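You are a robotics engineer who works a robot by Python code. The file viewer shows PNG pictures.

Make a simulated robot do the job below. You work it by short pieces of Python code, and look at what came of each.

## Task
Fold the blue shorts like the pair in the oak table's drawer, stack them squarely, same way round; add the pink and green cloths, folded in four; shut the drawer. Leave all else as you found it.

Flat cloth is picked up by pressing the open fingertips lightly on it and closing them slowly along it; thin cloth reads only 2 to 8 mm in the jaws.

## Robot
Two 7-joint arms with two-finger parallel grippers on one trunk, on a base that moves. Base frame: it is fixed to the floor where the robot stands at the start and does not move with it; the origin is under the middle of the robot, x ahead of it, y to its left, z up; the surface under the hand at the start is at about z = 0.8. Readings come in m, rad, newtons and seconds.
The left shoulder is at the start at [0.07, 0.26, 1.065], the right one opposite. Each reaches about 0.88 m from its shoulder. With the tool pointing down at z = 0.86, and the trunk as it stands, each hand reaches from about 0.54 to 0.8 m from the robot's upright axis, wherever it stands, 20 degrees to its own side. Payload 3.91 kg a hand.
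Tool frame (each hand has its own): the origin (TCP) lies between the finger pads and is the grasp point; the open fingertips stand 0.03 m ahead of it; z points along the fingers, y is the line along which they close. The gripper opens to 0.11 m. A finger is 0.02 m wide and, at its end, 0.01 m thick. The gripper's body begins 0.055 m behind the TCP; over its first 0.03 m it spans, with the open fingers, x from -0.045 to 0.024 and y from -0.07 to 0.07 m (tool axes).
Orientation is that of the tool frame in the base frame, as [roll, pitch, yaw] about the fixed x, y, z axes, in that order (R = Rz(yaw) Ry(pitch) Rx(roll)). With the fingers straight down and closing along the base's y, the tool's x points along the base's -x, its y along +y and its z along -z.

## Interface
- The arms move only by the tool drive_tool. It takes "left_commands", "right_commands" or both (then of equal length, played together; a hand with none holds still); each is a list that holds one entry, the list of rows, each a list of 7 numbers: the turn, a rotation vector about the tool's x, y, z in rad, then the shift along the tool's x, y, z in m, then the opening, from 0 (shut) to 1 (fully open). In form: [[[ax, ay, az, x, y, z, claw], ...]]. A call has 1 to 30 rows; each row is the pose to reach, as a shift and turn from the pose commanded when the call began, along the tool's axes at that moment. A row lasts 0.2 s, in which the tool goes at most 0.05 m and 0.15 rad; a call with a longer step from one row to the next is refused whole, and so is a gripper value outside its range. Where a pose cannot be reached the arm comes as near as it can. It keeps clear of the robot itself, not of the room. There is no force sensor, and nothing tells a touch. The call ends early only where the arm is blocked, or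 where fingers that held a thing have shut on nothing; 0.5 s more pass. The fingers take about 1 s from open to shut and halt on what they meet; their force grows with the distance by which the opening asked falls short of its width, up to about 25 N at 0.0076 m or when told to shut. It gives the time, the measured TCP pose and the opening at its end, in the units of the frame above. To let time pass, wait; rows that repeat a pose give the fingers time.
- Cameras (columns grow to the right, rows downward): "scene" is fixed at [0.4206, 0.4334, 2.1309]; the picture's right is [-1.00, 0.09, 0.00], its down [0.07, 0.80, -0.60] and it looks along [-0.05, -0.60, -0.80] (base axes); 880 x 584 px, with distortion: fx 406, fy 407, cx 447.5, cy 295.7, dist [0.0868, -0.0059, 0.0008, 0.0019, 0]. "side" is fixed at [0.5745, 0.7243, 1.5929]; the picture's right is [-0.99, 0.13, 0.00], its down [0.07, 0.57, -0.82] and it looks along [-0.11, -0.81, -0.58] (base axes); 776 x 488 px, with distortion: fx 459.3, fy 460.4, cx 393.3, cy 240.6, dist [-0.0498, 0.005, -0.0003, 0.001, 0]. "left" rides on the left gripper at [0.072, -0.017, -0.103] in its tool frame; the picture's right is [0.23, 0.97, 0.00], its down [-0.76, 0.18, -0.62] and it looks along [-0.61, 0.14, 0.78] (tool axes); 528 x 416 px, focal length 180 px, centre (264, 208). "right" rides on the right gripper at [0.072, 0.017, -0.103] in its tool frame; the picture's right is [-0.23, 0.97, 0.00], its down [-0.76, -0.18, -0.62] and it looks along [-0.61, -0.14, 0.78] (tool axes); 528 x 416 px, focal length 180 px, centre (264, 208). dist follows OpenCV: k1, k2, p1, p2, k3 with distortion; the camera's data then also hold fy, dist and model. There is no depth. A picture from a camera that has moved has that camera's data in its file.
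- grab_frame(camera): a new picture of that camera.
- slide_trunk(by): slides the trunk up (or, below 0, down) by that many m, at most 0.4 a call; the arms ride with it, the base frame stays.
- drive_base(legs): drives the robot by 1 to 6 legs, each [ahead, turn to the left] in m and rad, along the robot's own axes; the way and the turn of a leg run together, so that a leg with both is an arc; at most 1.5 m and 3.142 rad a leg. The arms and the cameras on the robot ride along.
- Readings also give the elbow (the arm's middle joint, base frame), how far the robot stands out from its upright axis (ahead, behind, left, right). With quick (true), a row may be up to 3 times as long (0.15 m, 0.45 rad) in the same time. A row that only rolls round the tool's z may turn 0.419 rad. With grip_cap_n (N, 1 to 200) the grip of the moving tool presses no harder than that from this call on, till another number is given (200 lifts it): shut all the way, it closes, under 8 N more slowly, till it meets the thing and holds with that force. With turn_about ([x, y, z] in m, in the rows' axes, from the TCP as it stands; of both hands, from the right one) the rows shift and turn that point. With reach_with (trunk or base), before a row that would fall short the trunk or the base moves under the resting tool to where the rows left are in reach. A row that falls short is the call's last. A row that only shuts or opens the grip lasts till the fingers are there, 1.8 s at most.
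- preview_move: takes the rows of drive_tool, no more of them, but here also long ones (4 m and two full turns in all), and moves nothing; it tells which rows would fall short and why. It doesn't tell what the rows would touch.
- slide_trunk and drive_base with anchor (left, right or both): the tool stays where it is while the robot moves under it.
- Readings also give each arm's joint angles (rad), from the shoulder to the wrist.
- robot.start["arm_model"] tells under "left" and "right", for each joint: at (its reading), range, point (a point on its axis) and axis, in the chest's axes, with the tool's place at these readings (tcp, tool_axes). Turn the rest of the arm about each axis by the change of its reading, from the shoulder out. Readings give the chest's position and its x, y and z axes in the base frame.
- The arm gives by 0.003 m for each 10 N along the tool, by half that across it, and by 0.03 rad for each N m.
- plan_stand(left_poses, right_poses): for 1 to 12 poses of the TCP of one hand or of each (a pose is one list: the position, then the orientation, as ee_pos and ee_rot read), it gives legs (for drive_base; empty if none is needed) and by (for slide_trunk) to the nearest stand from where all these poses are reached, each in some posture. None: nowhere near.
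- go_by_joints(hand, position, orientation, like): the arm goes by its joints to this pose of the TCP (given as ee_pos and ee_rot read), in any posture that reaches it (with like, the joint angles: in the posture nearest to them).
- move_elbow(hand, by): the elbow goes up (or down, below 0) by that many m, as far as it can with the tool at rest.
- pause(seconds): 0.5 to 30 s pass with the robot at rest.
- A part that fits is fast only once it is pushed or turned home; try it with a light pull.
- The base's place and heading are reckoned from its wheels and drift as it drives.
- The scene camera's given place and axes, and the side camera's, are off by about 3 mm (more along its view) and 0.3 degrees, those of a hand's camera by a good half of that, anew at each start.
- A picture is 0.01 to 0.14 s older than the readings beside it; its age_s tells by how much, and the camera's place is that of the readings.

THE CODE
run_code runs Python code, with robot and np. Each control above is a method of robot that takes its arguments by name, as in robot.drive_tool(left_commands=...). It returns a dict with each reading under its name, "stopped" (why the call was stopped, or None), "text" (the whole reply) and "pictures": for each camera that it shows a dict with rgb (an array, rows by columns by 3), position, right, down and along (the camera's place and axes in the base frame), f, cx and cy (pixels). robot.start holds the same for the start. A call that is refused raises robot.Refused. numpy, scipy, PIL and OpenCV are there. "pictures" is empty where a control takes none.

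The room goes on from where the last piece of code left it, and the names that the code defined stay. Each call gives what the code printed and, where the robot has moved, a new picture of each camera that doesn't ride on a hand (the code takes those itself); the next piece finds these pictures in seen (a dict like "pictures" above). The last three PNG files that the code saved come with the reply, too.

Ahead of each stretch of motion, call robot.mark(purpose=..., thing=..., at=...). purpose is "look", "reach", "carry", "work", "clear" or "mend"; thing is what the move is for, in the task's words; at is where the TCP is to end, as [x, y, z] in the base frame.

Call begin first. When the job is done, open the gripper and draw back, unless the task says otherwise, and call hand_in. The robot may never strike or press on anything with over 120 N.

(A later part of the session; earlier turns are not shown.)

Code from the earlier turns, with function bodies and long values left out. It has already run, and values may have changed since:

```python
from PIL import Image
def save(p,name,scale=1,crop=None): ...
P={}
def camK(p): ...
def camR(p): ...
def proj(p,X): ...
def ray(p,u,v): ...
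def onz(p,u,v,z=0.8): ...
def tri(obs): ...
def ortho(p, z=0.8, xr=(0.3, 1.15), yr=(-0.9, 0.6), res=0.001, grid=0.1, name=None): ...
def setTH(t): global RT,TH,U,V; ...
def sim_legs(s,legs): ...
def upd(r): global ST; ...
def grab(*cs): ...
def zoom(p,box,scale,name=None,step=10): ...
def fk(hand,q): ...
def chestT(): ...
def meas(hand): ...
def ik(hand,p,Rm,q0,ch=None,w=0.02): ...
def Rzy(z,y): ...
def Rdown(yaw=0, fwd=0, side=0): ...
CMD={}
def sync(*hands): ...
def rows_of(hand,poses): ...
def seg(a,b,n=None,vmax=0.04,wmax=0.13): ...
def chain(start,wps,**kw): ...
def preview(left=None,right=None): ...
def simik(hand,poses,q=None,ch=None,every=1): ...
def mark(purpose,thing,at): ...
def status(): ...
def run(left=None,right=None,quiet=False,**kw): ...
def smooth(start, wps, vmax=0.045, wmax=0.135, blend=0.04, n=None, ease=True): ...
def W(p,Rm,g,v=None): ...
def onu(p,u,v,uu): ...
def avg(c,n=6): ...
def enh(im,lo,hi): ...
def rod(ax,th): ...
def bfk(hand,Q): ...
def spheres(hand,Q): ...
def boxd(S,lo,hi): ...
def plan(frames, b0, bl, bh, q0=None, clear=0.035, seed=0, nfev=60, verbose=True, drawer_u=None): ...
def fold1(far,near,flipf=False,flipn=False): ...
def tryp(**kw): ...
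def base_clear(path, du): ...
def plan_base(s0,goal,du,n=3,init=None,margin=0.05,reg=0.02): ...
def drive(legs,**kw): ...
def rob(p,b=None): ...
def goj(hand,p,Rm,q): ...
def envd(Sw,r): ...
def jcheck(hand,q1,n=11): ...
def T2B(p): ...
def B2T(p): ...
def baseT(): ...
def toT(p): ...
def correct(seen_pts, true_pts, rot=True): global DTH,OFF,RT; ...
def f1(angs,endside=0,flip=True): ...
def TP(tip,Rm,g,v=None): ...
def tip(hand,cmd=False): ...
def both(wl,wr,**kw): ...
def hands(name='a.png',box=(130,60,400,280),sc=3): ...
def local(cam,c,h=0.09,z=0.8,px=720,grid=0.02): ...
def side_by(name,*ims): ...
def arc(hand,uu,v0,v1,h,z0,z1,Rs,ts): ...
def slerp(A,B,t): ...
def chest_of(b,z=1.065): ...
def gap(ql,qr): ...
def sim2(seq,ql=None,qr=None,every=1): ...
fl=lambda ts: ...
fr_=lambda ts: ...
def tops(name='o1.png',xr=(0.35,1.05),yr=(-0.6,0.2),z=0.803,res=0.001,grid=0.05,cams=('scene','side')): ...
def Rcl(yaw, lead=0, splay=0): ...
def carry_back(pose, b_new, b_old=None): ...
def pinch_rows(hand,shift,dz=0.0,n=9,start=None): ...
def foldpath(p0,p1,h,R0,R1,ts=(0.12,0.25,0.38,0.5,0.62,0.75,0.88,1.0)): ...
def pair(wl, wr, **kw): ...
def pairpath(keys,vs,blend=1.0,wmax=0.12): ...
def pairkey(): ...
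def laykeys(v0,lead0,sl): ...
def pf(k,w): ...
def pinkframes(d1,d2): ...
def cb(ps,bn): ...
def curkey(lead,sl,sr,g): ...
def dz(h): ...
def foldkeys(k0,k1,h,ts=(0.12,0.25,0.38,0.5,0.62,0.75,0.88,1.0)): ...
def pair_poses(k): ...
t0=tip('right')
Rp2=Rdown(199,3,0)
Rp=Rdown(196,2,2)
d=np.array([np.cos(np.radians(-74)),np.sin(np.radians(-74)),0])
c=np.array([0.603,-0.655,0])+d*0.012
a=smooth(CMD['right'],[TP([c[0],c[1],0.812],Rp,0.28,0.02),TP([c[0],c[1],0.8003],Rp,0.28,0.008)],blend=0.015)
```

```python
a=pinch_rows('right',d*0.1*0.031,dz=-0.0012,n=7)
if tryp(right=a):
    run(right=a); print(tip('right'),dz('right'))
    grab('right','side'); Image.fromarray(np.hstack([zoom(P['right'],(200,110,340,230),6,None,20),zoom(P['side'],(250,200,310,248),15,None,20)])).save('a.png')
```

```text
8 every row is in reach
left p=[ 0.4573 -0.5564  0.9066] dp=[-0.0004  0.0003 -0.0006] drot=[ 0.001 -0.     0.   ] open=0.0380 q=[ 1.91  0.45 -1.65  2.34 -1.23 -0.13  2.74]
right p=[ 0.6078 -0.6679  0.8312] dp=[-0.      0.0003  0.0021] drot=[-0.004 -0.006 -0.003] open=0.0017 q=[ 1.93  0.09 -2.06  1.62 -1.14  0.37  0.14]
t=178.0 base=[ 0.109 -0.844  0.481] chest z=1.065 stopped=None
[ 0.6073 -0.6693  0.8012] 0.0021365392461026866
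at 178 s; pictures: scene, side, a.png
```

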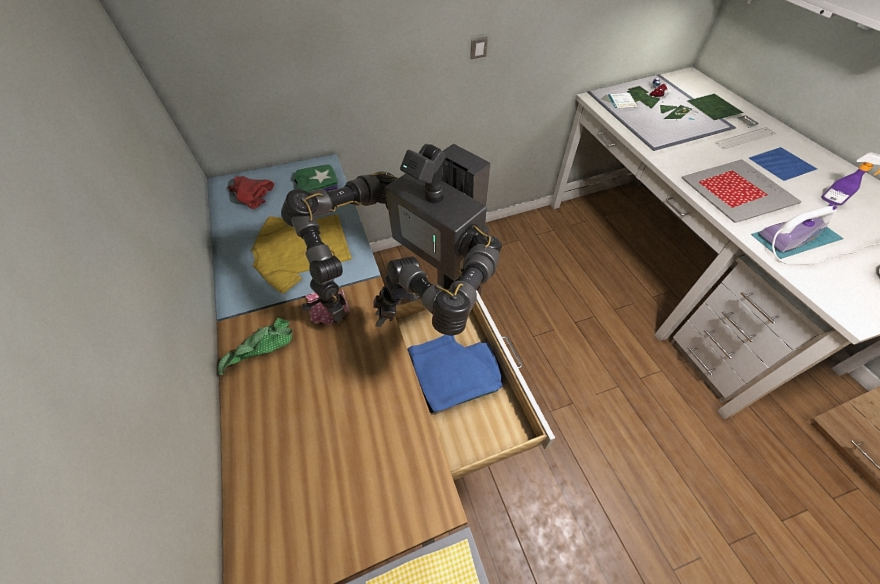

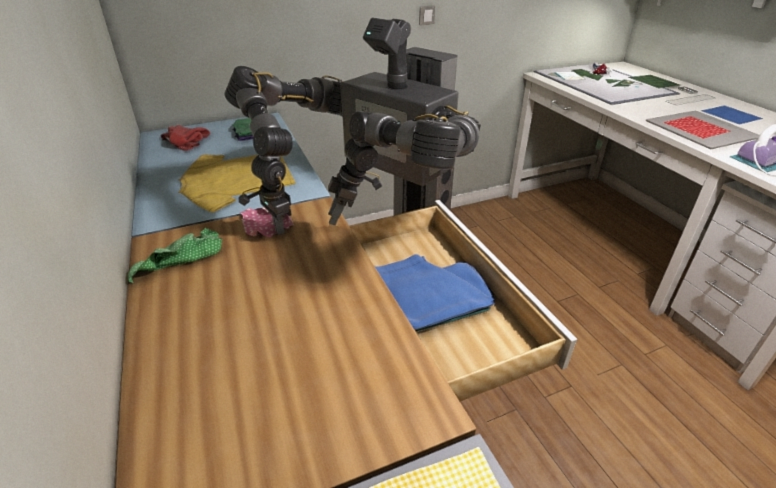

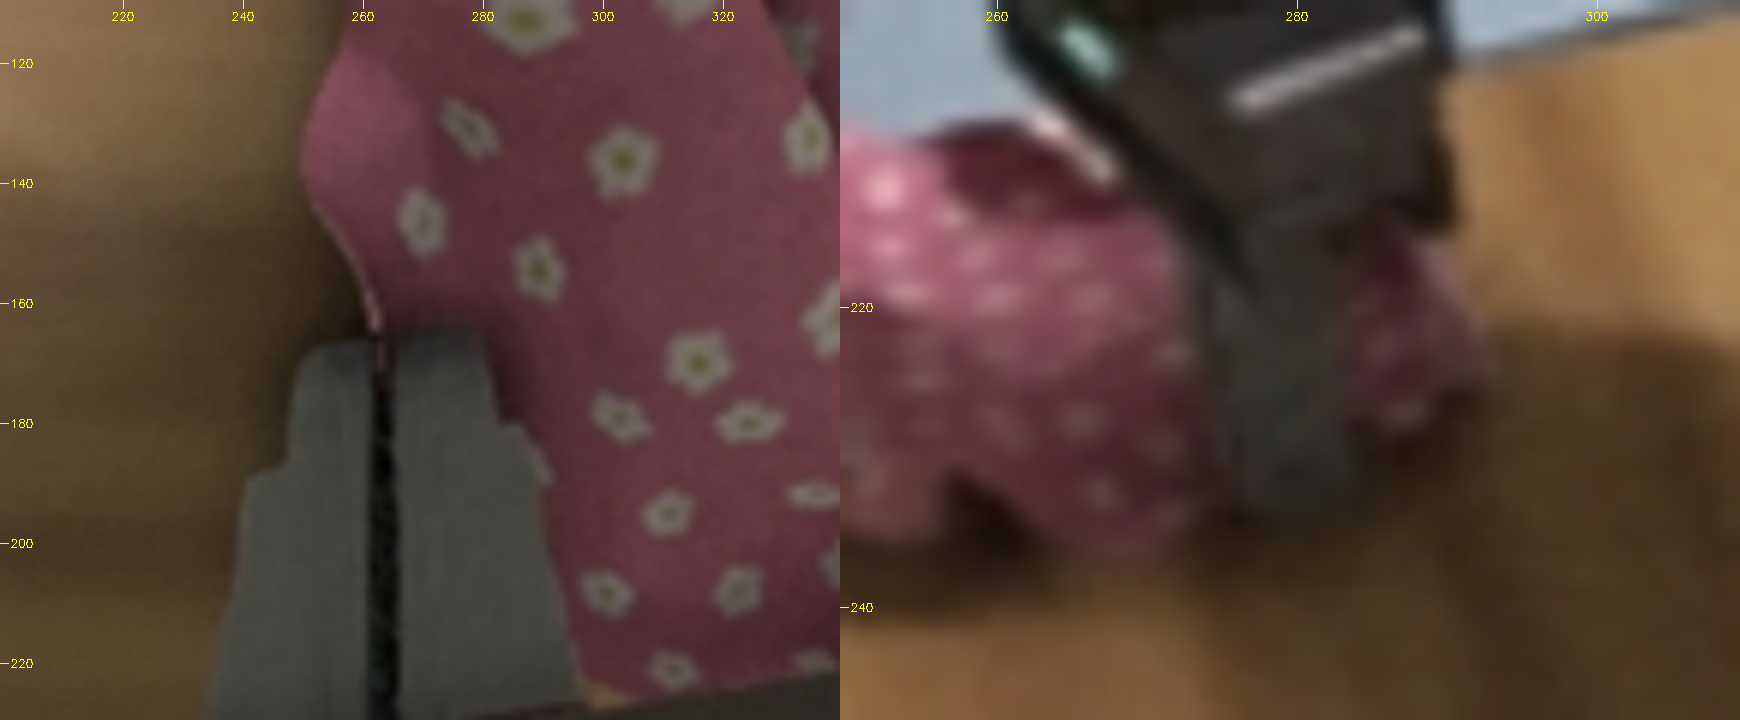

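```python
a=smooth(CMD['right'],[TP([0.612,-0.668,0.83],Rdown(198,2,1),0,0.02),TP([0.635,-0.695,0.868],Rdown(205,1,0),0,0.022),TP([0.668,-0.748,0.865],Rdown(217,0,0),0,0.022),TP([0.686,-0.775,0.828],Rdown(223,0,2),0,0.018)],blend=0.025)
mark('mend','pink cloth',a[-1][0])
if tryp(right=a):
    run(right=a); print(tip('right'),dz('right'))
    grab('right','side','left'); Image.fromarray(np.hstack([zoom(P['right'],(120,80,400,260),4,None,20),zoom(P['side'],(230,195,305,255),12,None,20)[:720,:700]])).save('a.png')
    tops('o1.png',xr=(0.5,0.8),yr=(-0.88,-0.56),res=0.0005)
    side_by('b.png',local('left',(0.64,-0.74),h=0.11,z=0.806),local('right',(0.64,-0.74),h=0.11,z=0.806))
```

```text
11 every row is in reach
left p=[ 0.4577 -0.5563  0.9064] dp=[-0.0001  0.0004 -0.0008] drot=[ 0.  0. -0.] open=0.0380 q=[ 1.91  0.45 -1.65  2.34 -1.23 -0.13  2.74]
right p=[ 0.6855 -0.7741  0.8583] dp=[0.0003 0.0001 0.0003] drot=[ 0.     0.    -0.004] open=0.0017 q=[ 2.05  0.36 -2.2   1.75 -1.09  0.35 -0.51]
t=180.7 base=[ 0.109 -0.844  0.481] chest z=1.065 stopped=None
[ 0.6862 -0.7749  0.8283] 0.00031827518942717514
at 181 s; pictures: scene, side, a.png, o1.png, b.png
```

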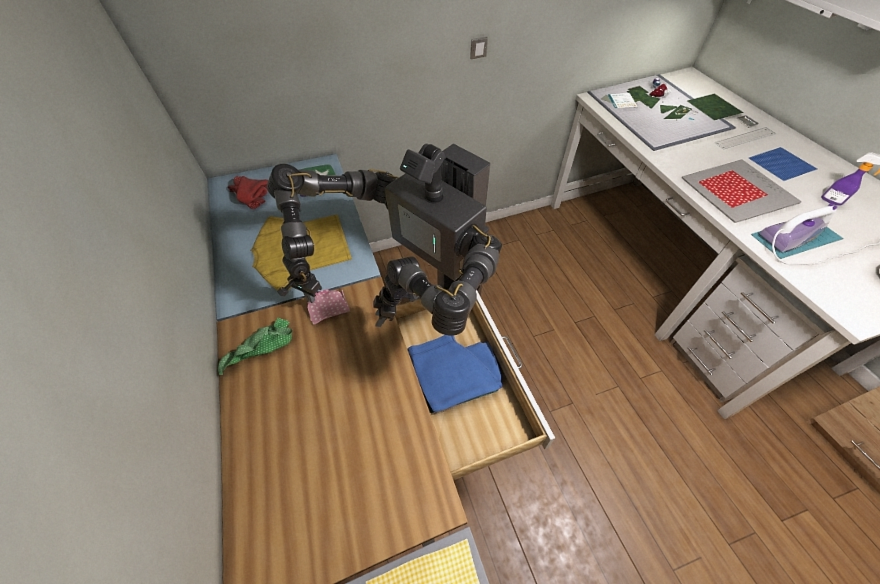

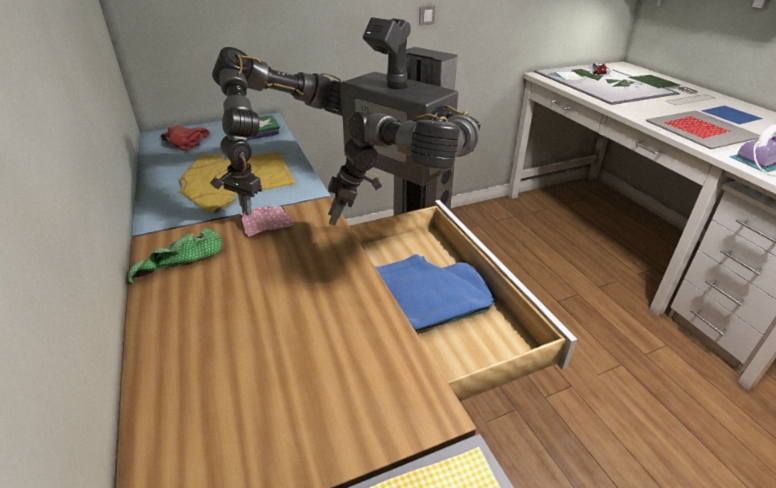

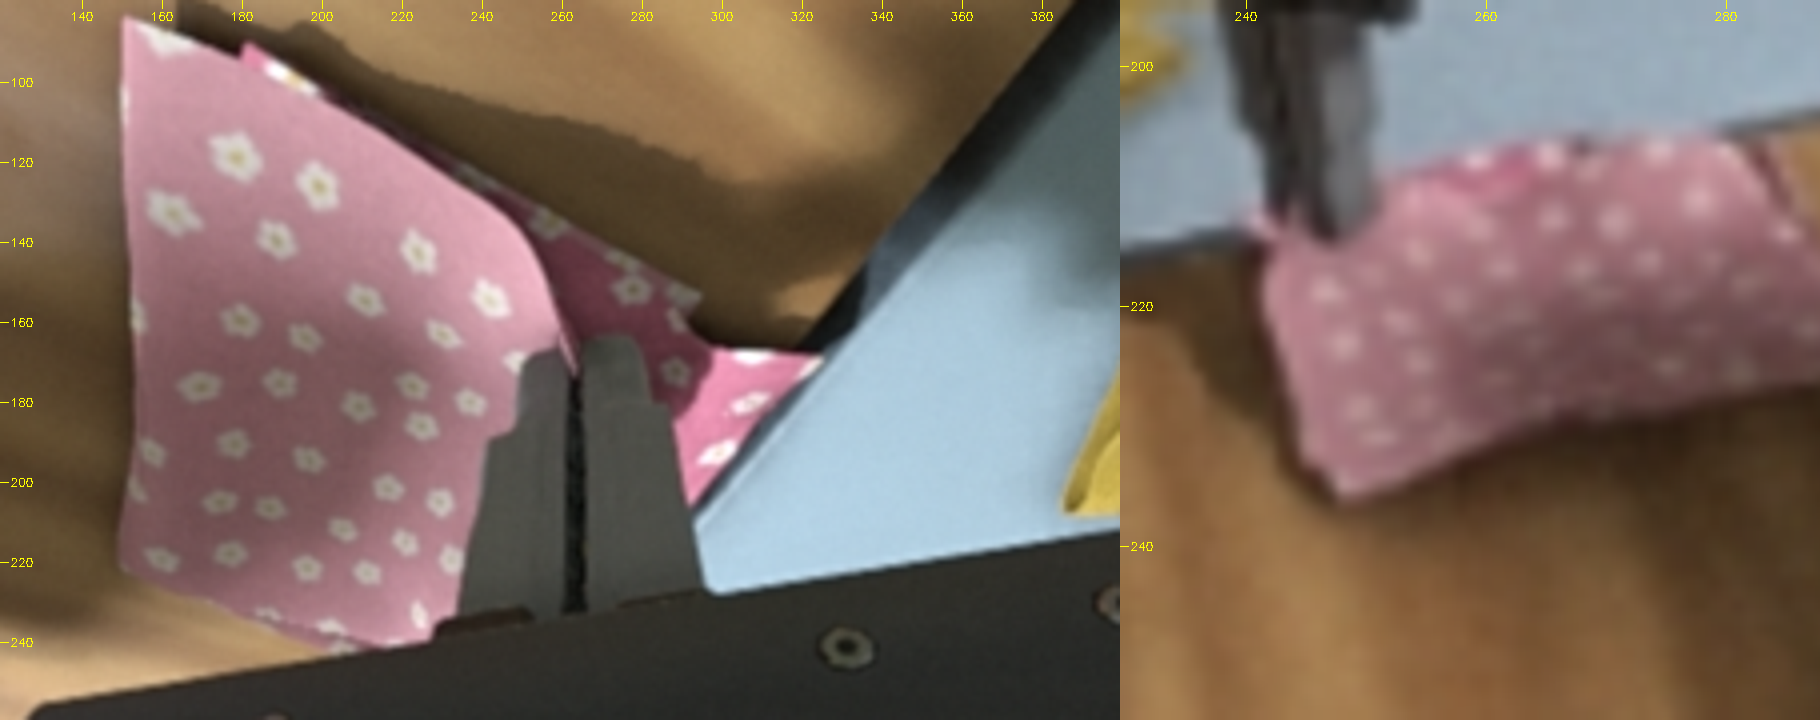

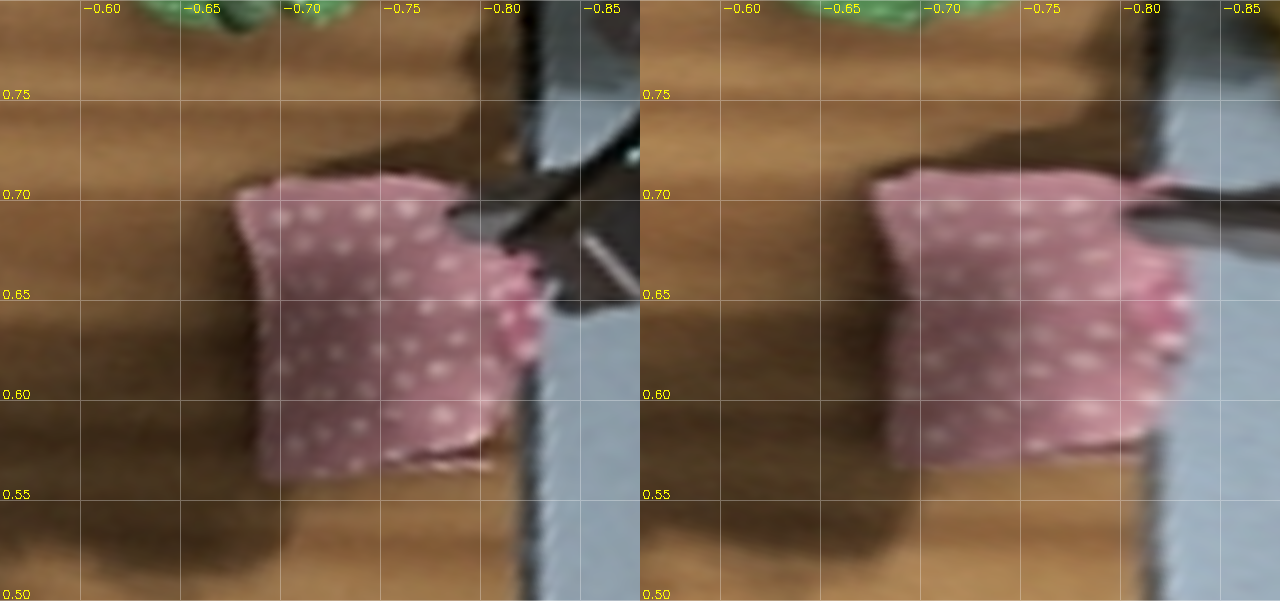

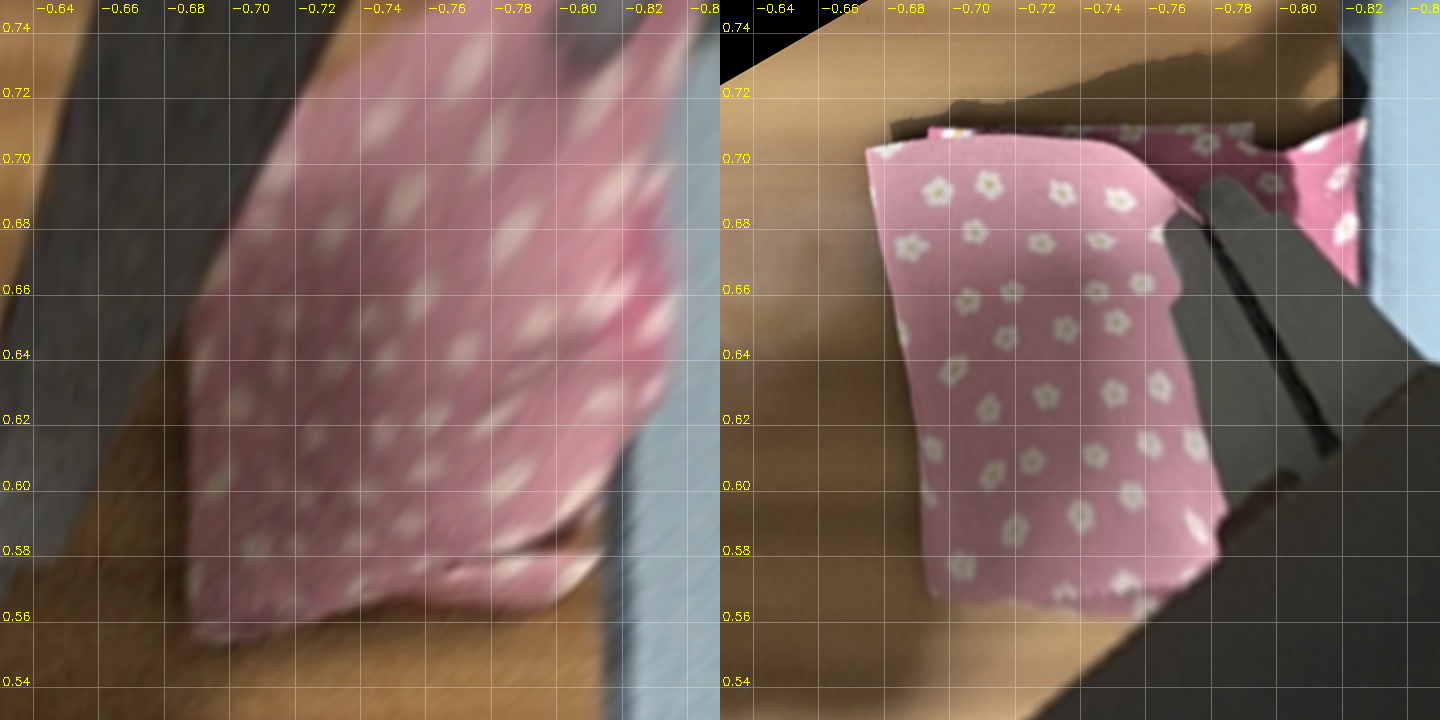

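```python
e=np.array([np.cos(np.radians(-47)),np.sin(np.radians(-47)),0]); Re=Rdown(223,0,2)
r0=smooth(CMD['right'],[TP([0.690,-0.783,0.814],Re,0,0.012)],blend=0.01)
te=np.array([0.690,-0.783,0.814])
r1=[TP(te+e*0.0035*i**1.1+[0,0,0.0012*i],Re,min(0.28,0.07*i)) for i in range(1,6)]
wr=[TP(te+e*0.03+[0,0,0.025],Re,0.3,0.02),TP([0.76,-0.83,0.89],Rdown(205,-8,0),0.3,0.035),TP([0.84,-0.84,0.93],Rdown(190,-15,0),0.3,0.035)]
Rr=r0+r1+smooth(r1[-1],wr,blend=0.03)
for fw,pl in ((20,0),(15,-10),(20,10)):
    Rk=Rdown(0,fw,-6)
    hov=smooth(CMD['left'],[TP([0.60,-0.66,0.88],Rdown(-3,fw+3,-4),0.38),TP([0.635,-0.70,0.84],Rk,0.38,0.03)],blend=0.03)
    ca=smooth(hov[-1],[TP([0.635,-0.72,0.805],Rk,0.0),TP([0.62,-0.70,0.95],Rk,0),TP([0.40,-0.50,0.95],Rdown(0,(fw+pl)/2,-10),0),TP([0.24,-0.43,0.86],Rdown(0,pl,-15),0),TP([0.237,-0.33,0.72],Rdown(0,pl,-20),0)],blend=0.03)
    print(fw,pl,len(hov),len(ca)); tryp(left=(hov[::3]+ca[::2]+[ca[-1]]),right=[Rr[-1]]*(len(hov[::3])+len(ca[::2])+1))
```

```text
20 0 8 21
15 every row is in reach
15 -10 8 21
15 every row is in reach
20 10 8 21
15 left hand would fall short: row 11, 12, 13 (row 11: joint 3, 4 at its end (1 is at the shoulder); short by 0.044 m and 0.017 rad; another posture of the arm reaches the last pose; with reach_with the robot looks for a place from which the rows are in reach)
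at 181 s; pictures: scene, side
```

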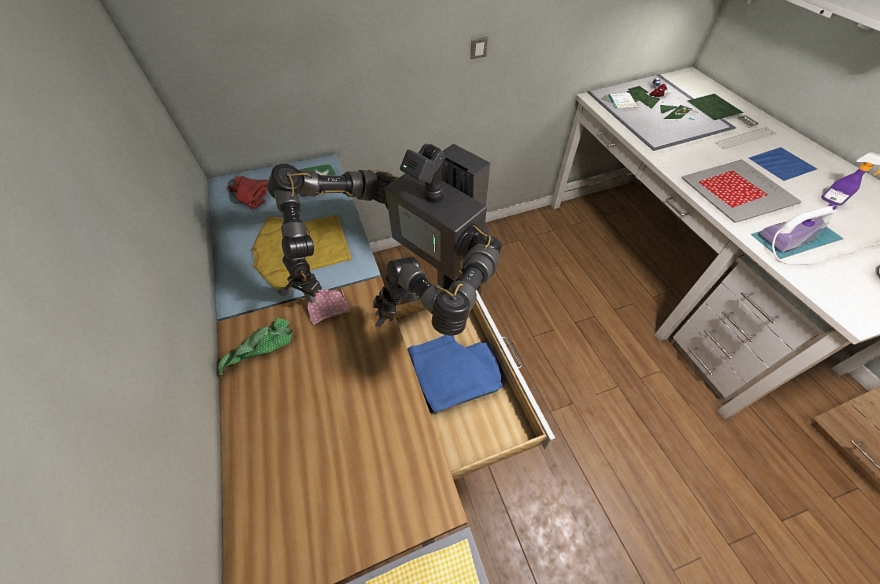

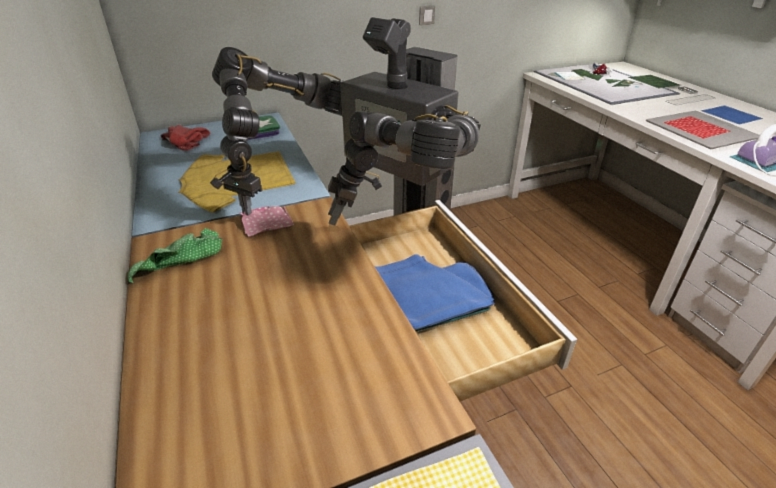

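```python
fw,pl=6,0
Rk=Rdown(0,fw,-6)
hov=smooth(CMD['left'],[TP([0.59,-0.64,0.88],Rdown(-3,fw+5,-4),0.38),TP([0.632,-0.69,0.855],Rk,0.38,0.03)],blend=0.03)
ca=smooth(hov[-1],[TP([0.635,-0.72,0.805],Rk,0.0),TP([0.62,-0.70,0.95],Rk,0),TP([0.40,-0.50,0.95],Rdown(0,(fw+pl)/2,-10),0),TP([0.24,-0.43,0.86],Rdown(0,pl,-15),0),TP([0.237,-0.33,0.72],Rdown(0,pl,-20),0)],blend=0.03)
ok=tryp(left=(hov[::3]+ca[::2]+[ca[-1]]),right=[Rr[-1]]*(len(hov[::3])+len(ca[::2])+1))
n0=len(r0)+len(r1)+1
L=[CMD['left']]*n0+hov
print(len(L),len(Rr))
L+= [L[-1]]*max(0,len(Rr)-len(L)); Rr2=Rr+[Rr[-1]]*max(0,len(L)-len(Rr))
if ok and tryp(left=L,right=Rr2):
    mark('mend','pink cloth',r1[-1][0]); run(left=L[:n0-1],right=Rr2[:n0-1],quiet=True)
    mark('reach','pink cloth',L[-1][0]); run(left=L[n0-1:],right=Rr2[n0-1:])
    grab('right','side','left'); Image.fromarray(np.hstack([zoom(P['left'],(64,20,464,330),2,None,40),zoom(P['right'],(0,0,450,310),2,None,40)])).save('a.png')
    tops('o1.png',xr=(0.5,0.8),yr=(-0.88,-0.56),res=0.0005)
    side_by('b.png',local('left',(0.64,-0.74),h=0.11,z=0.806),local('right',(0.64,-0.74),h=0.11,z=0.806))
```

```text
15 every row is in reach
16 15
16 every row is in reach
left p=[ 0.6287 -0.6861  0.8844] dp=[-0.0002  0.0008 -0.0003] drot=[ 0.    -0.    -0.004] open=0.0410 q=[ 1.88 -0.21 -1.81  1.23 -1.24  0.36  2.57]
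right p=[ 0.8324 -0.8418  0.9595] dp=[ 0.0001 -0.0004  0.0005] drot=[-0.001 -0.    -0.003] open=0.0334 q=[ 2.17  0.5  -2.24  1.43 -1.19  0.32 -0.39]
t=184.8 base=[ 0.109 -0.844  0.481] chest z=1.065 stopped=None
at 185 s; pictures: scene, side, a.png, o1.png, b.png
```

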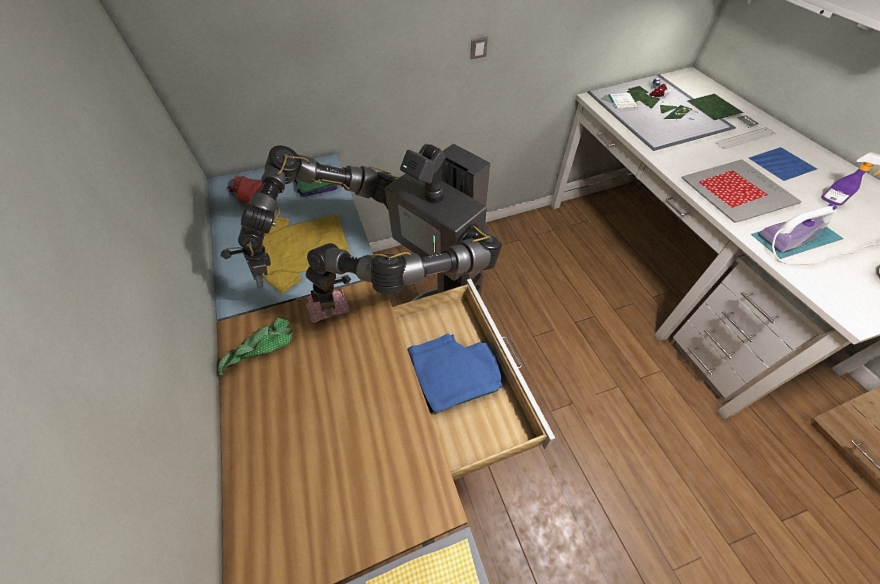

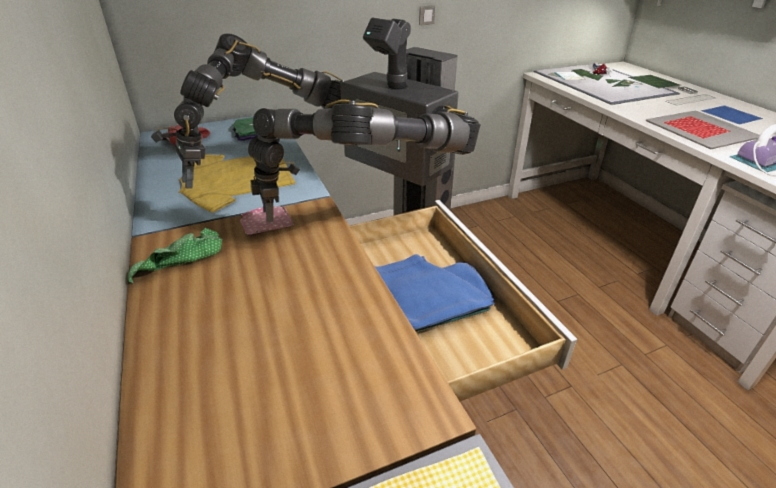

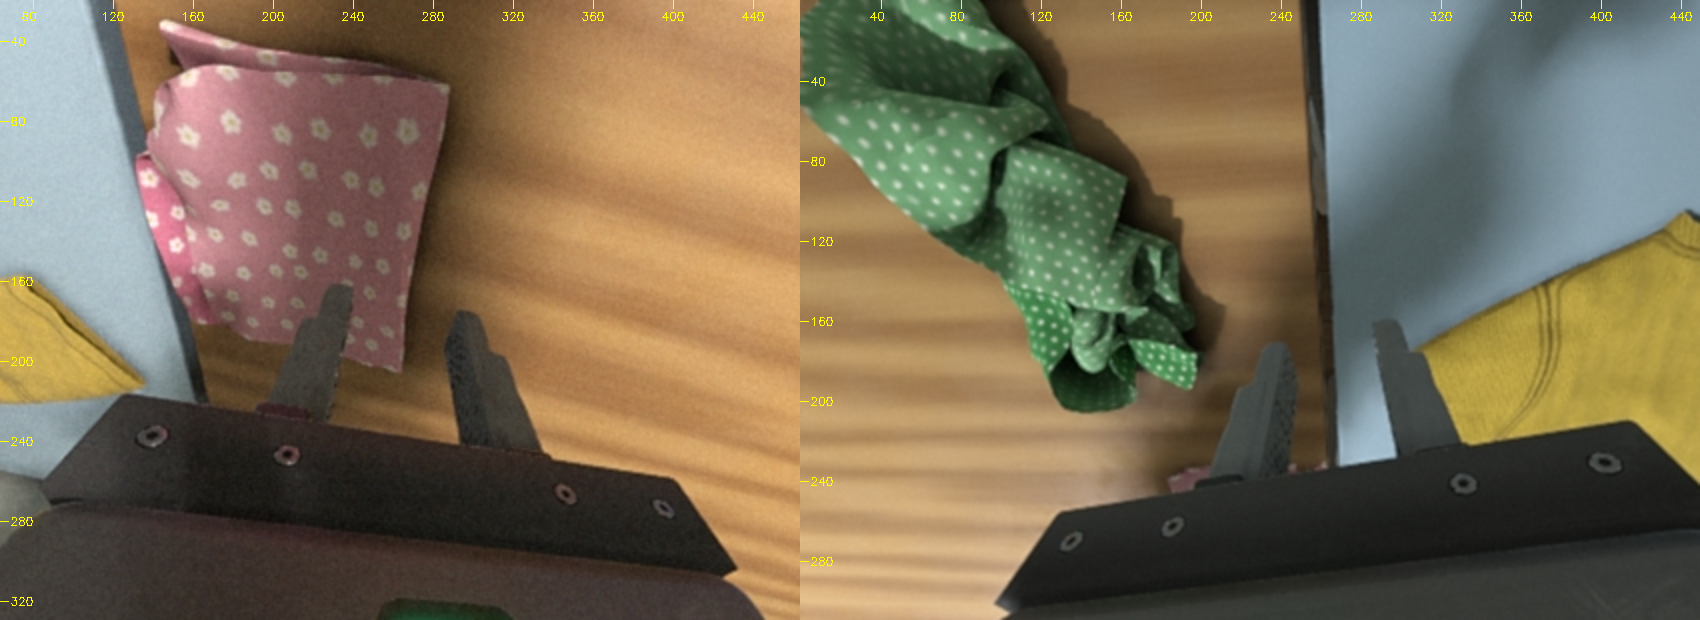

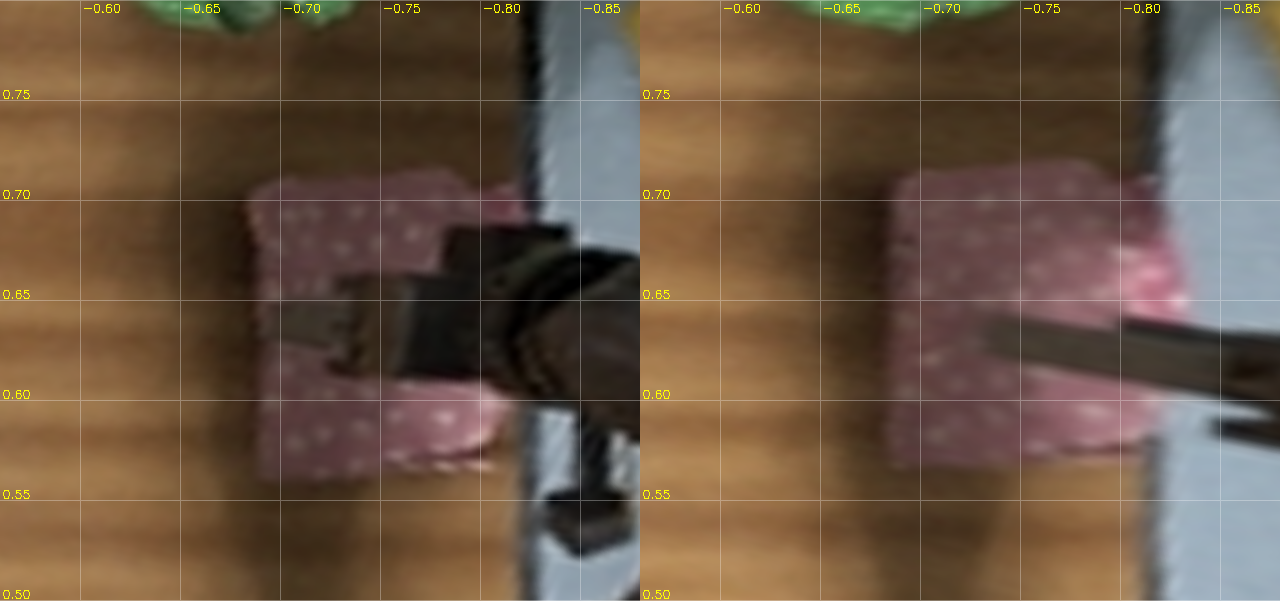

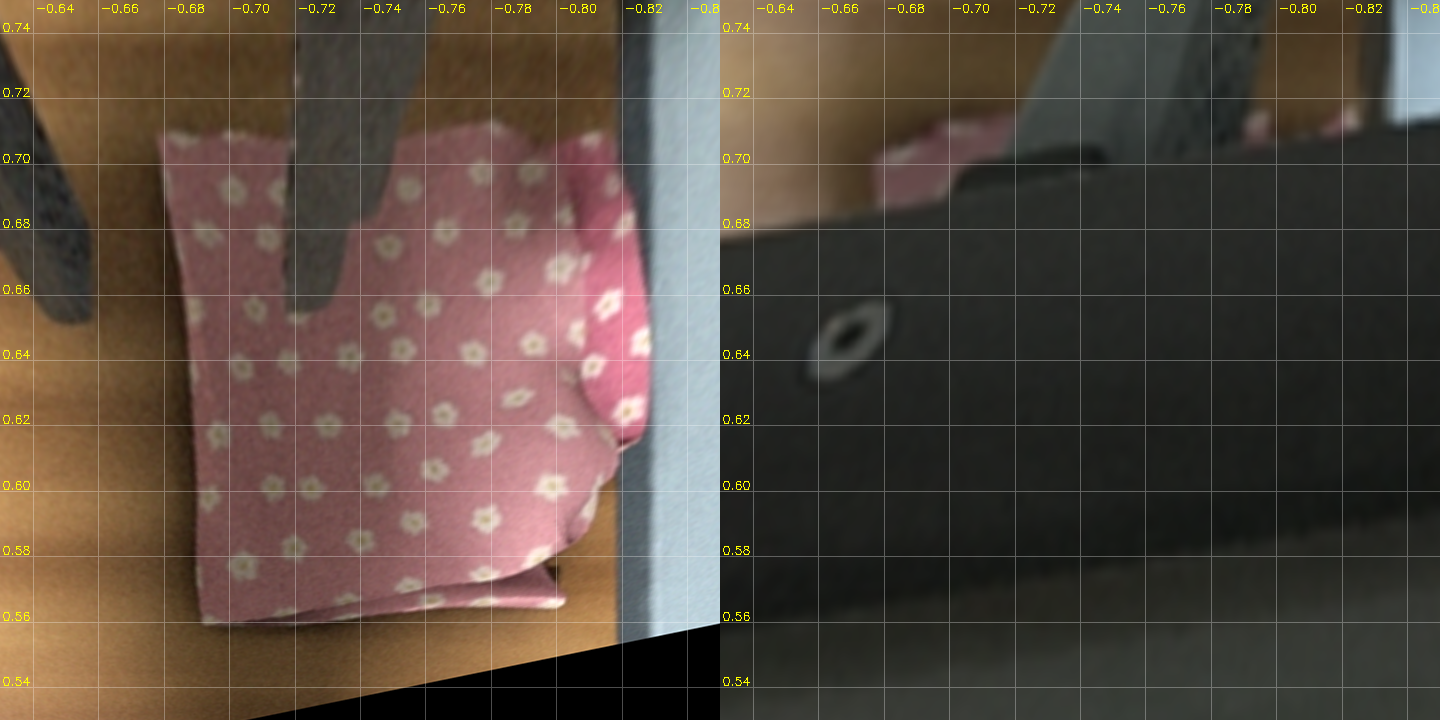

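```python
PG1=toT(avg('right',5))
Rk=Rdown(1,5,-6)
a=smooth(CMD['left'],[TP([0.634,-0.7055,0.82],Rk,0.38,0.02),TP([0.634,-0.7055,0.8028],Rk,0.38,0.008)],blend=0.015)
mark('reach','pink cloth',a[-1][0])
if tryp(left=a):
    run(left=a); print(tip('left'),dz('left'))
    grab('left'); z1=zoom(P['left'],(150,60,370,240),4,None,20)
    if dz('left')>0.0005:
        a=pinch_rows('left',[0,-0.35*0.042,0],dz=-0.002,n=7)
        run(left=a); print(tip('left'),dz('left'))
    grab('left'); Image.fromarray(np.hstack([z1,zoom(P['left'],(150,60,370,240),4,None,20)])).save('a.png')
```

```text
5 every row is in reach
left p=[ 0.6314 -0.7023  0.8337] dp=[0.0001 0.0001 0.0012] drot=[ 0.003 -0.006 -0.   ] open=0.0409 q=[ 1.8  -0.26 -1.86  1.18 -1.18  0.31  2.6 ]
right p=[ 0.8322 -0.8422  0.9596] dp=[-0.0002 -0.0009  0.0006] drot=[-0.001 -0.002 -0.002] open=0.0334 q=[ 2.17  0.5  -2.24  1.43 -1.19  0.32 -0.39]
t=186.3 base=[ 0.109 -0.844  0.481] chest z=1.065 stopped=None
[ 0.6342 -0.7053  0.804 ] 0.0011778768209391721
left p=[ 0.631  -0.7167  0.8321] dp=[-0.0004  0.0004  0.0016] drot=[ 0.    -0.002  0.001] open=0.0061 q=[ 1.79 -0.29 -1.86  1.16 -1.19  0.31  2.61]
right p=[ 0.8323 -0.8418  0.9597] dp=[-0.     -0.0004  0.0007] drot=[-0.001 -0.002 -0.003] open=0.0334 q=[ 2.17  0.5  -2.24  1.43 -1.19  0.32 -0.39]
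t=188.1 base=[ 0.109 -0.844  0.481] chest z=1.064 stopped=None
[ 0.6337 -0.7198  0.8024] 0.001577876820939128
at 188 s; pictures: scene, side, a.png
```

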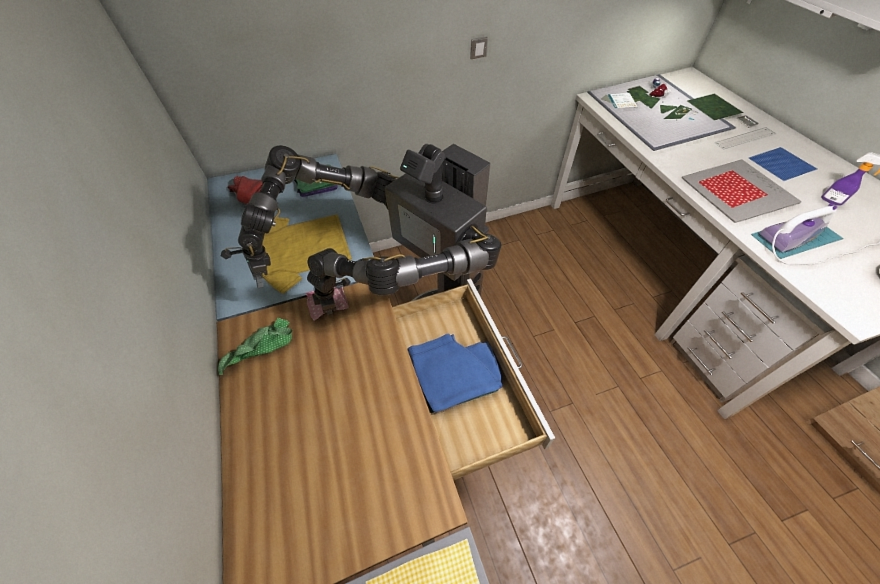

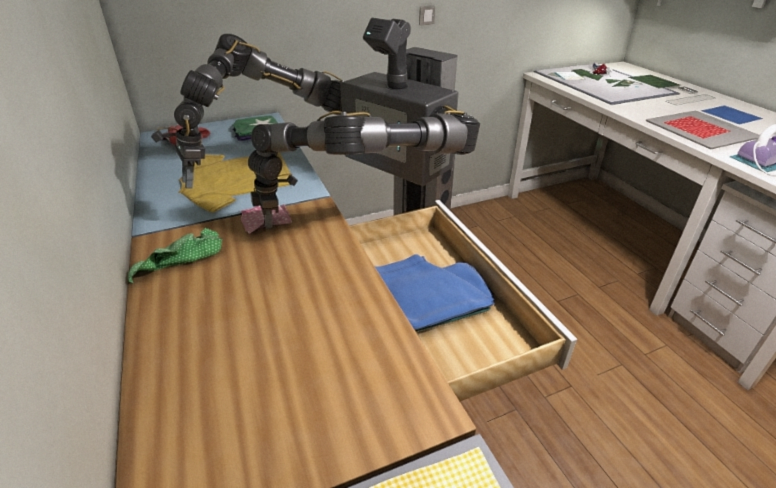

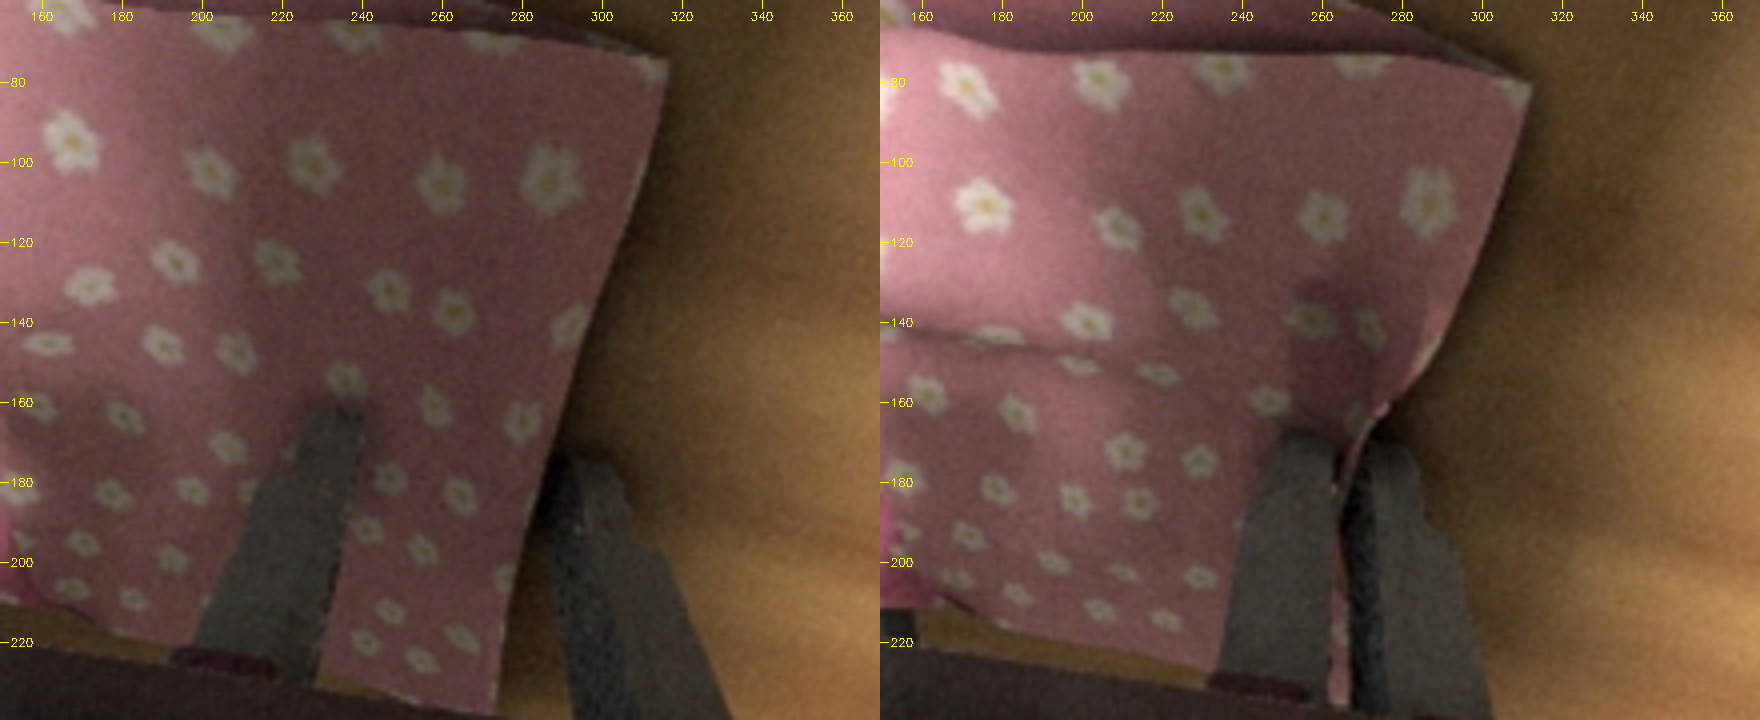

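```python
a=smooth(CMD['left'],[TP([0.632,-0.725,0.86],Rk,0,0.025),TP([0.61,-0.70,0.935],Rk,0,0.03),TP([0.40,-0.51,0.935],Rdown(1,3,-10),0,0.042),TP([0.26,-0.43,0.885],Rdown(0,0,-14),0,0.035),TP([0.238,-0.42,0.835],Rdown(0,0,-15),0,0.025)],blend=0.04)
mark('carry','pink cloth',[0.238,-0.33,0.75])
if tryp(left=a):
    run(left=a); print(tip('left'))
    grab('left','side','scene')
    Image.fromarray(np.hstack([zoom(P['left'],(64,20,464,330),2,None,40),zoom(P['side'],(370,180,500,335),4,None,20)])).save('a.png')
    tops('o1.png',xr=(0.0,0.45),yr=(-0.62,-0.12),z=0.705,res=0.0007)
```

```text
21 every row is in reach
left p=[ 0.2382 -0.4116  0.8626] dp=[ 0.0002  0.0006 -0.0014] drot=[ 0.    -0.005  0.004] open=0.0019 q=[ 2.28  1.11 -2.24  2.52 -1.11  0.32  2.46]
right p=[ 0.8326 -0.8412  0.9594] dp=[0.0002 0.0001 0.0004] drot=[-0.001 -0.    -0.002] open=0.0334 q=[ 2.17  0.5  -2.24  1.43 -1.19  0.32 -0.39]
t=192.7 base=[ 0.109 -0.844  0.481] chest z=1.065 stopped=None
[ 0.2384 -0.4194  0.8336]
at 193 s; pictures: scene, side, a.png, o1.png
```

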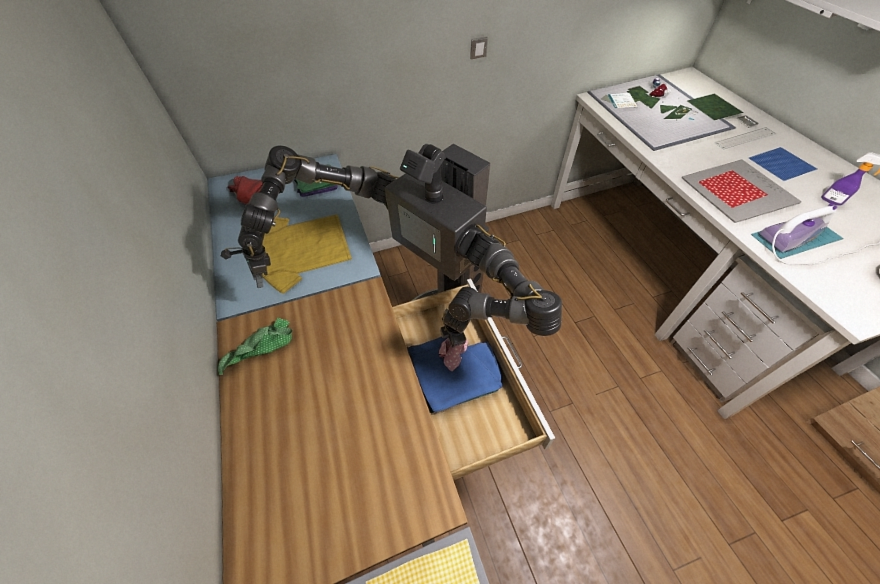

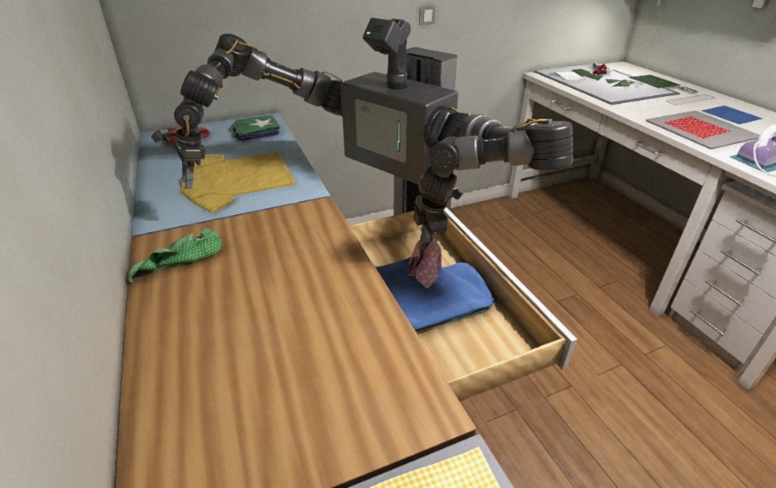

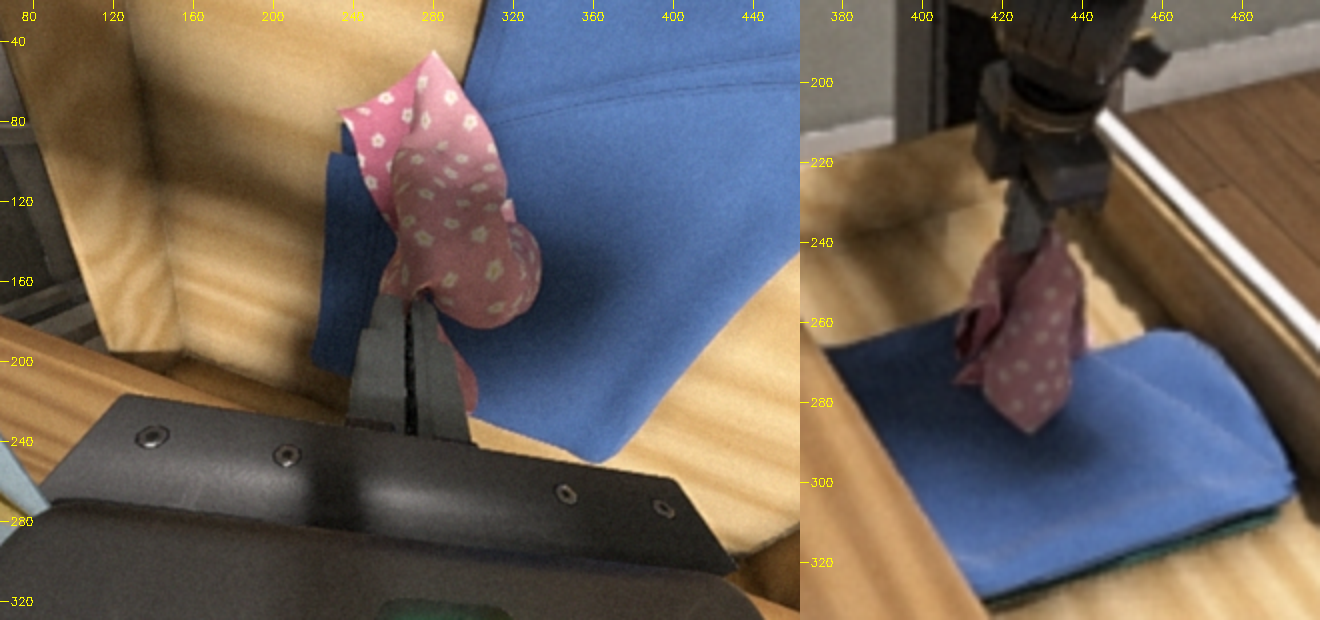

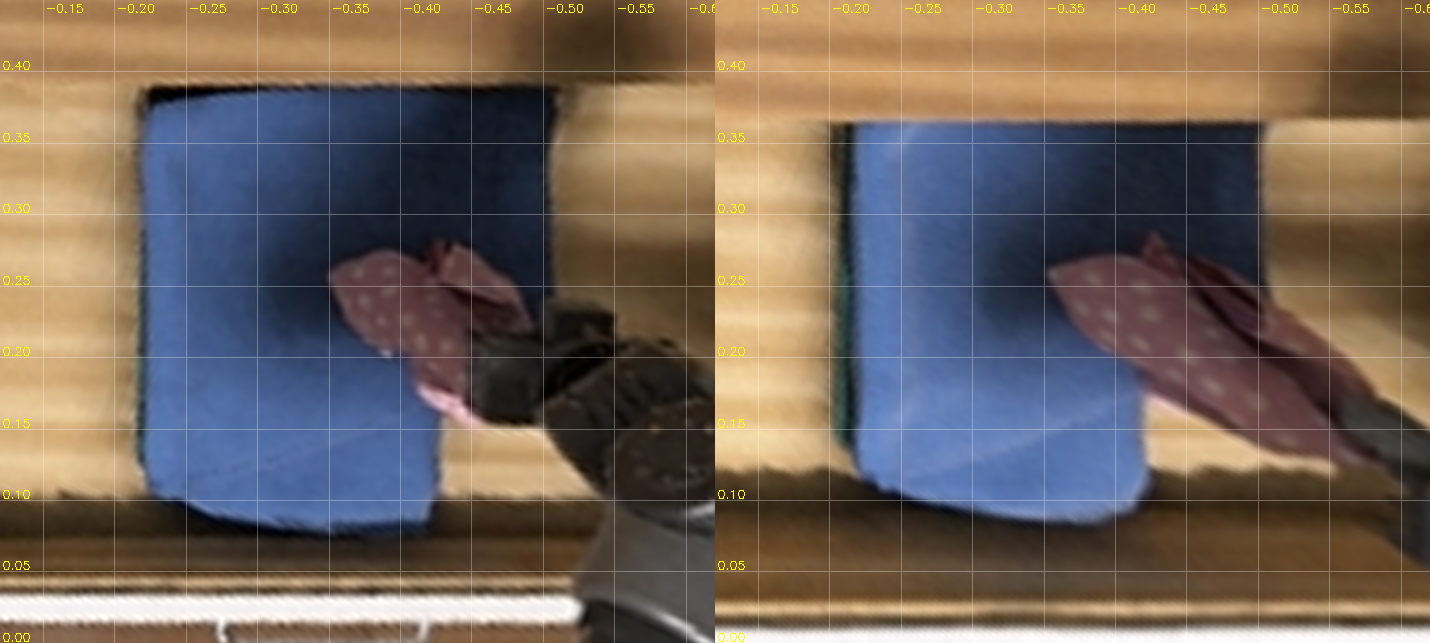

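```python
for c in ('left','right','side','scene'): P[c]=avg(c,6)
Image.fromarray(np.hstack([enh(zoom(P['left'],(210,35,360,235),4,None,20),0,230),enh(zoom(P['side'],(395,225,460,297),11,None,10),0,170)[:792].repeat(1,0)[np.minimum(np.arange(800),791)],enh(zoom(P['scene'],(430,328,475,378),16,None,10),0,170)[:,:560]])).save('a.png')
Image.fromarray(P['right']['rgb']).save('b.png')
```

```text
at 193 s; pictures: a.png, b.png
```

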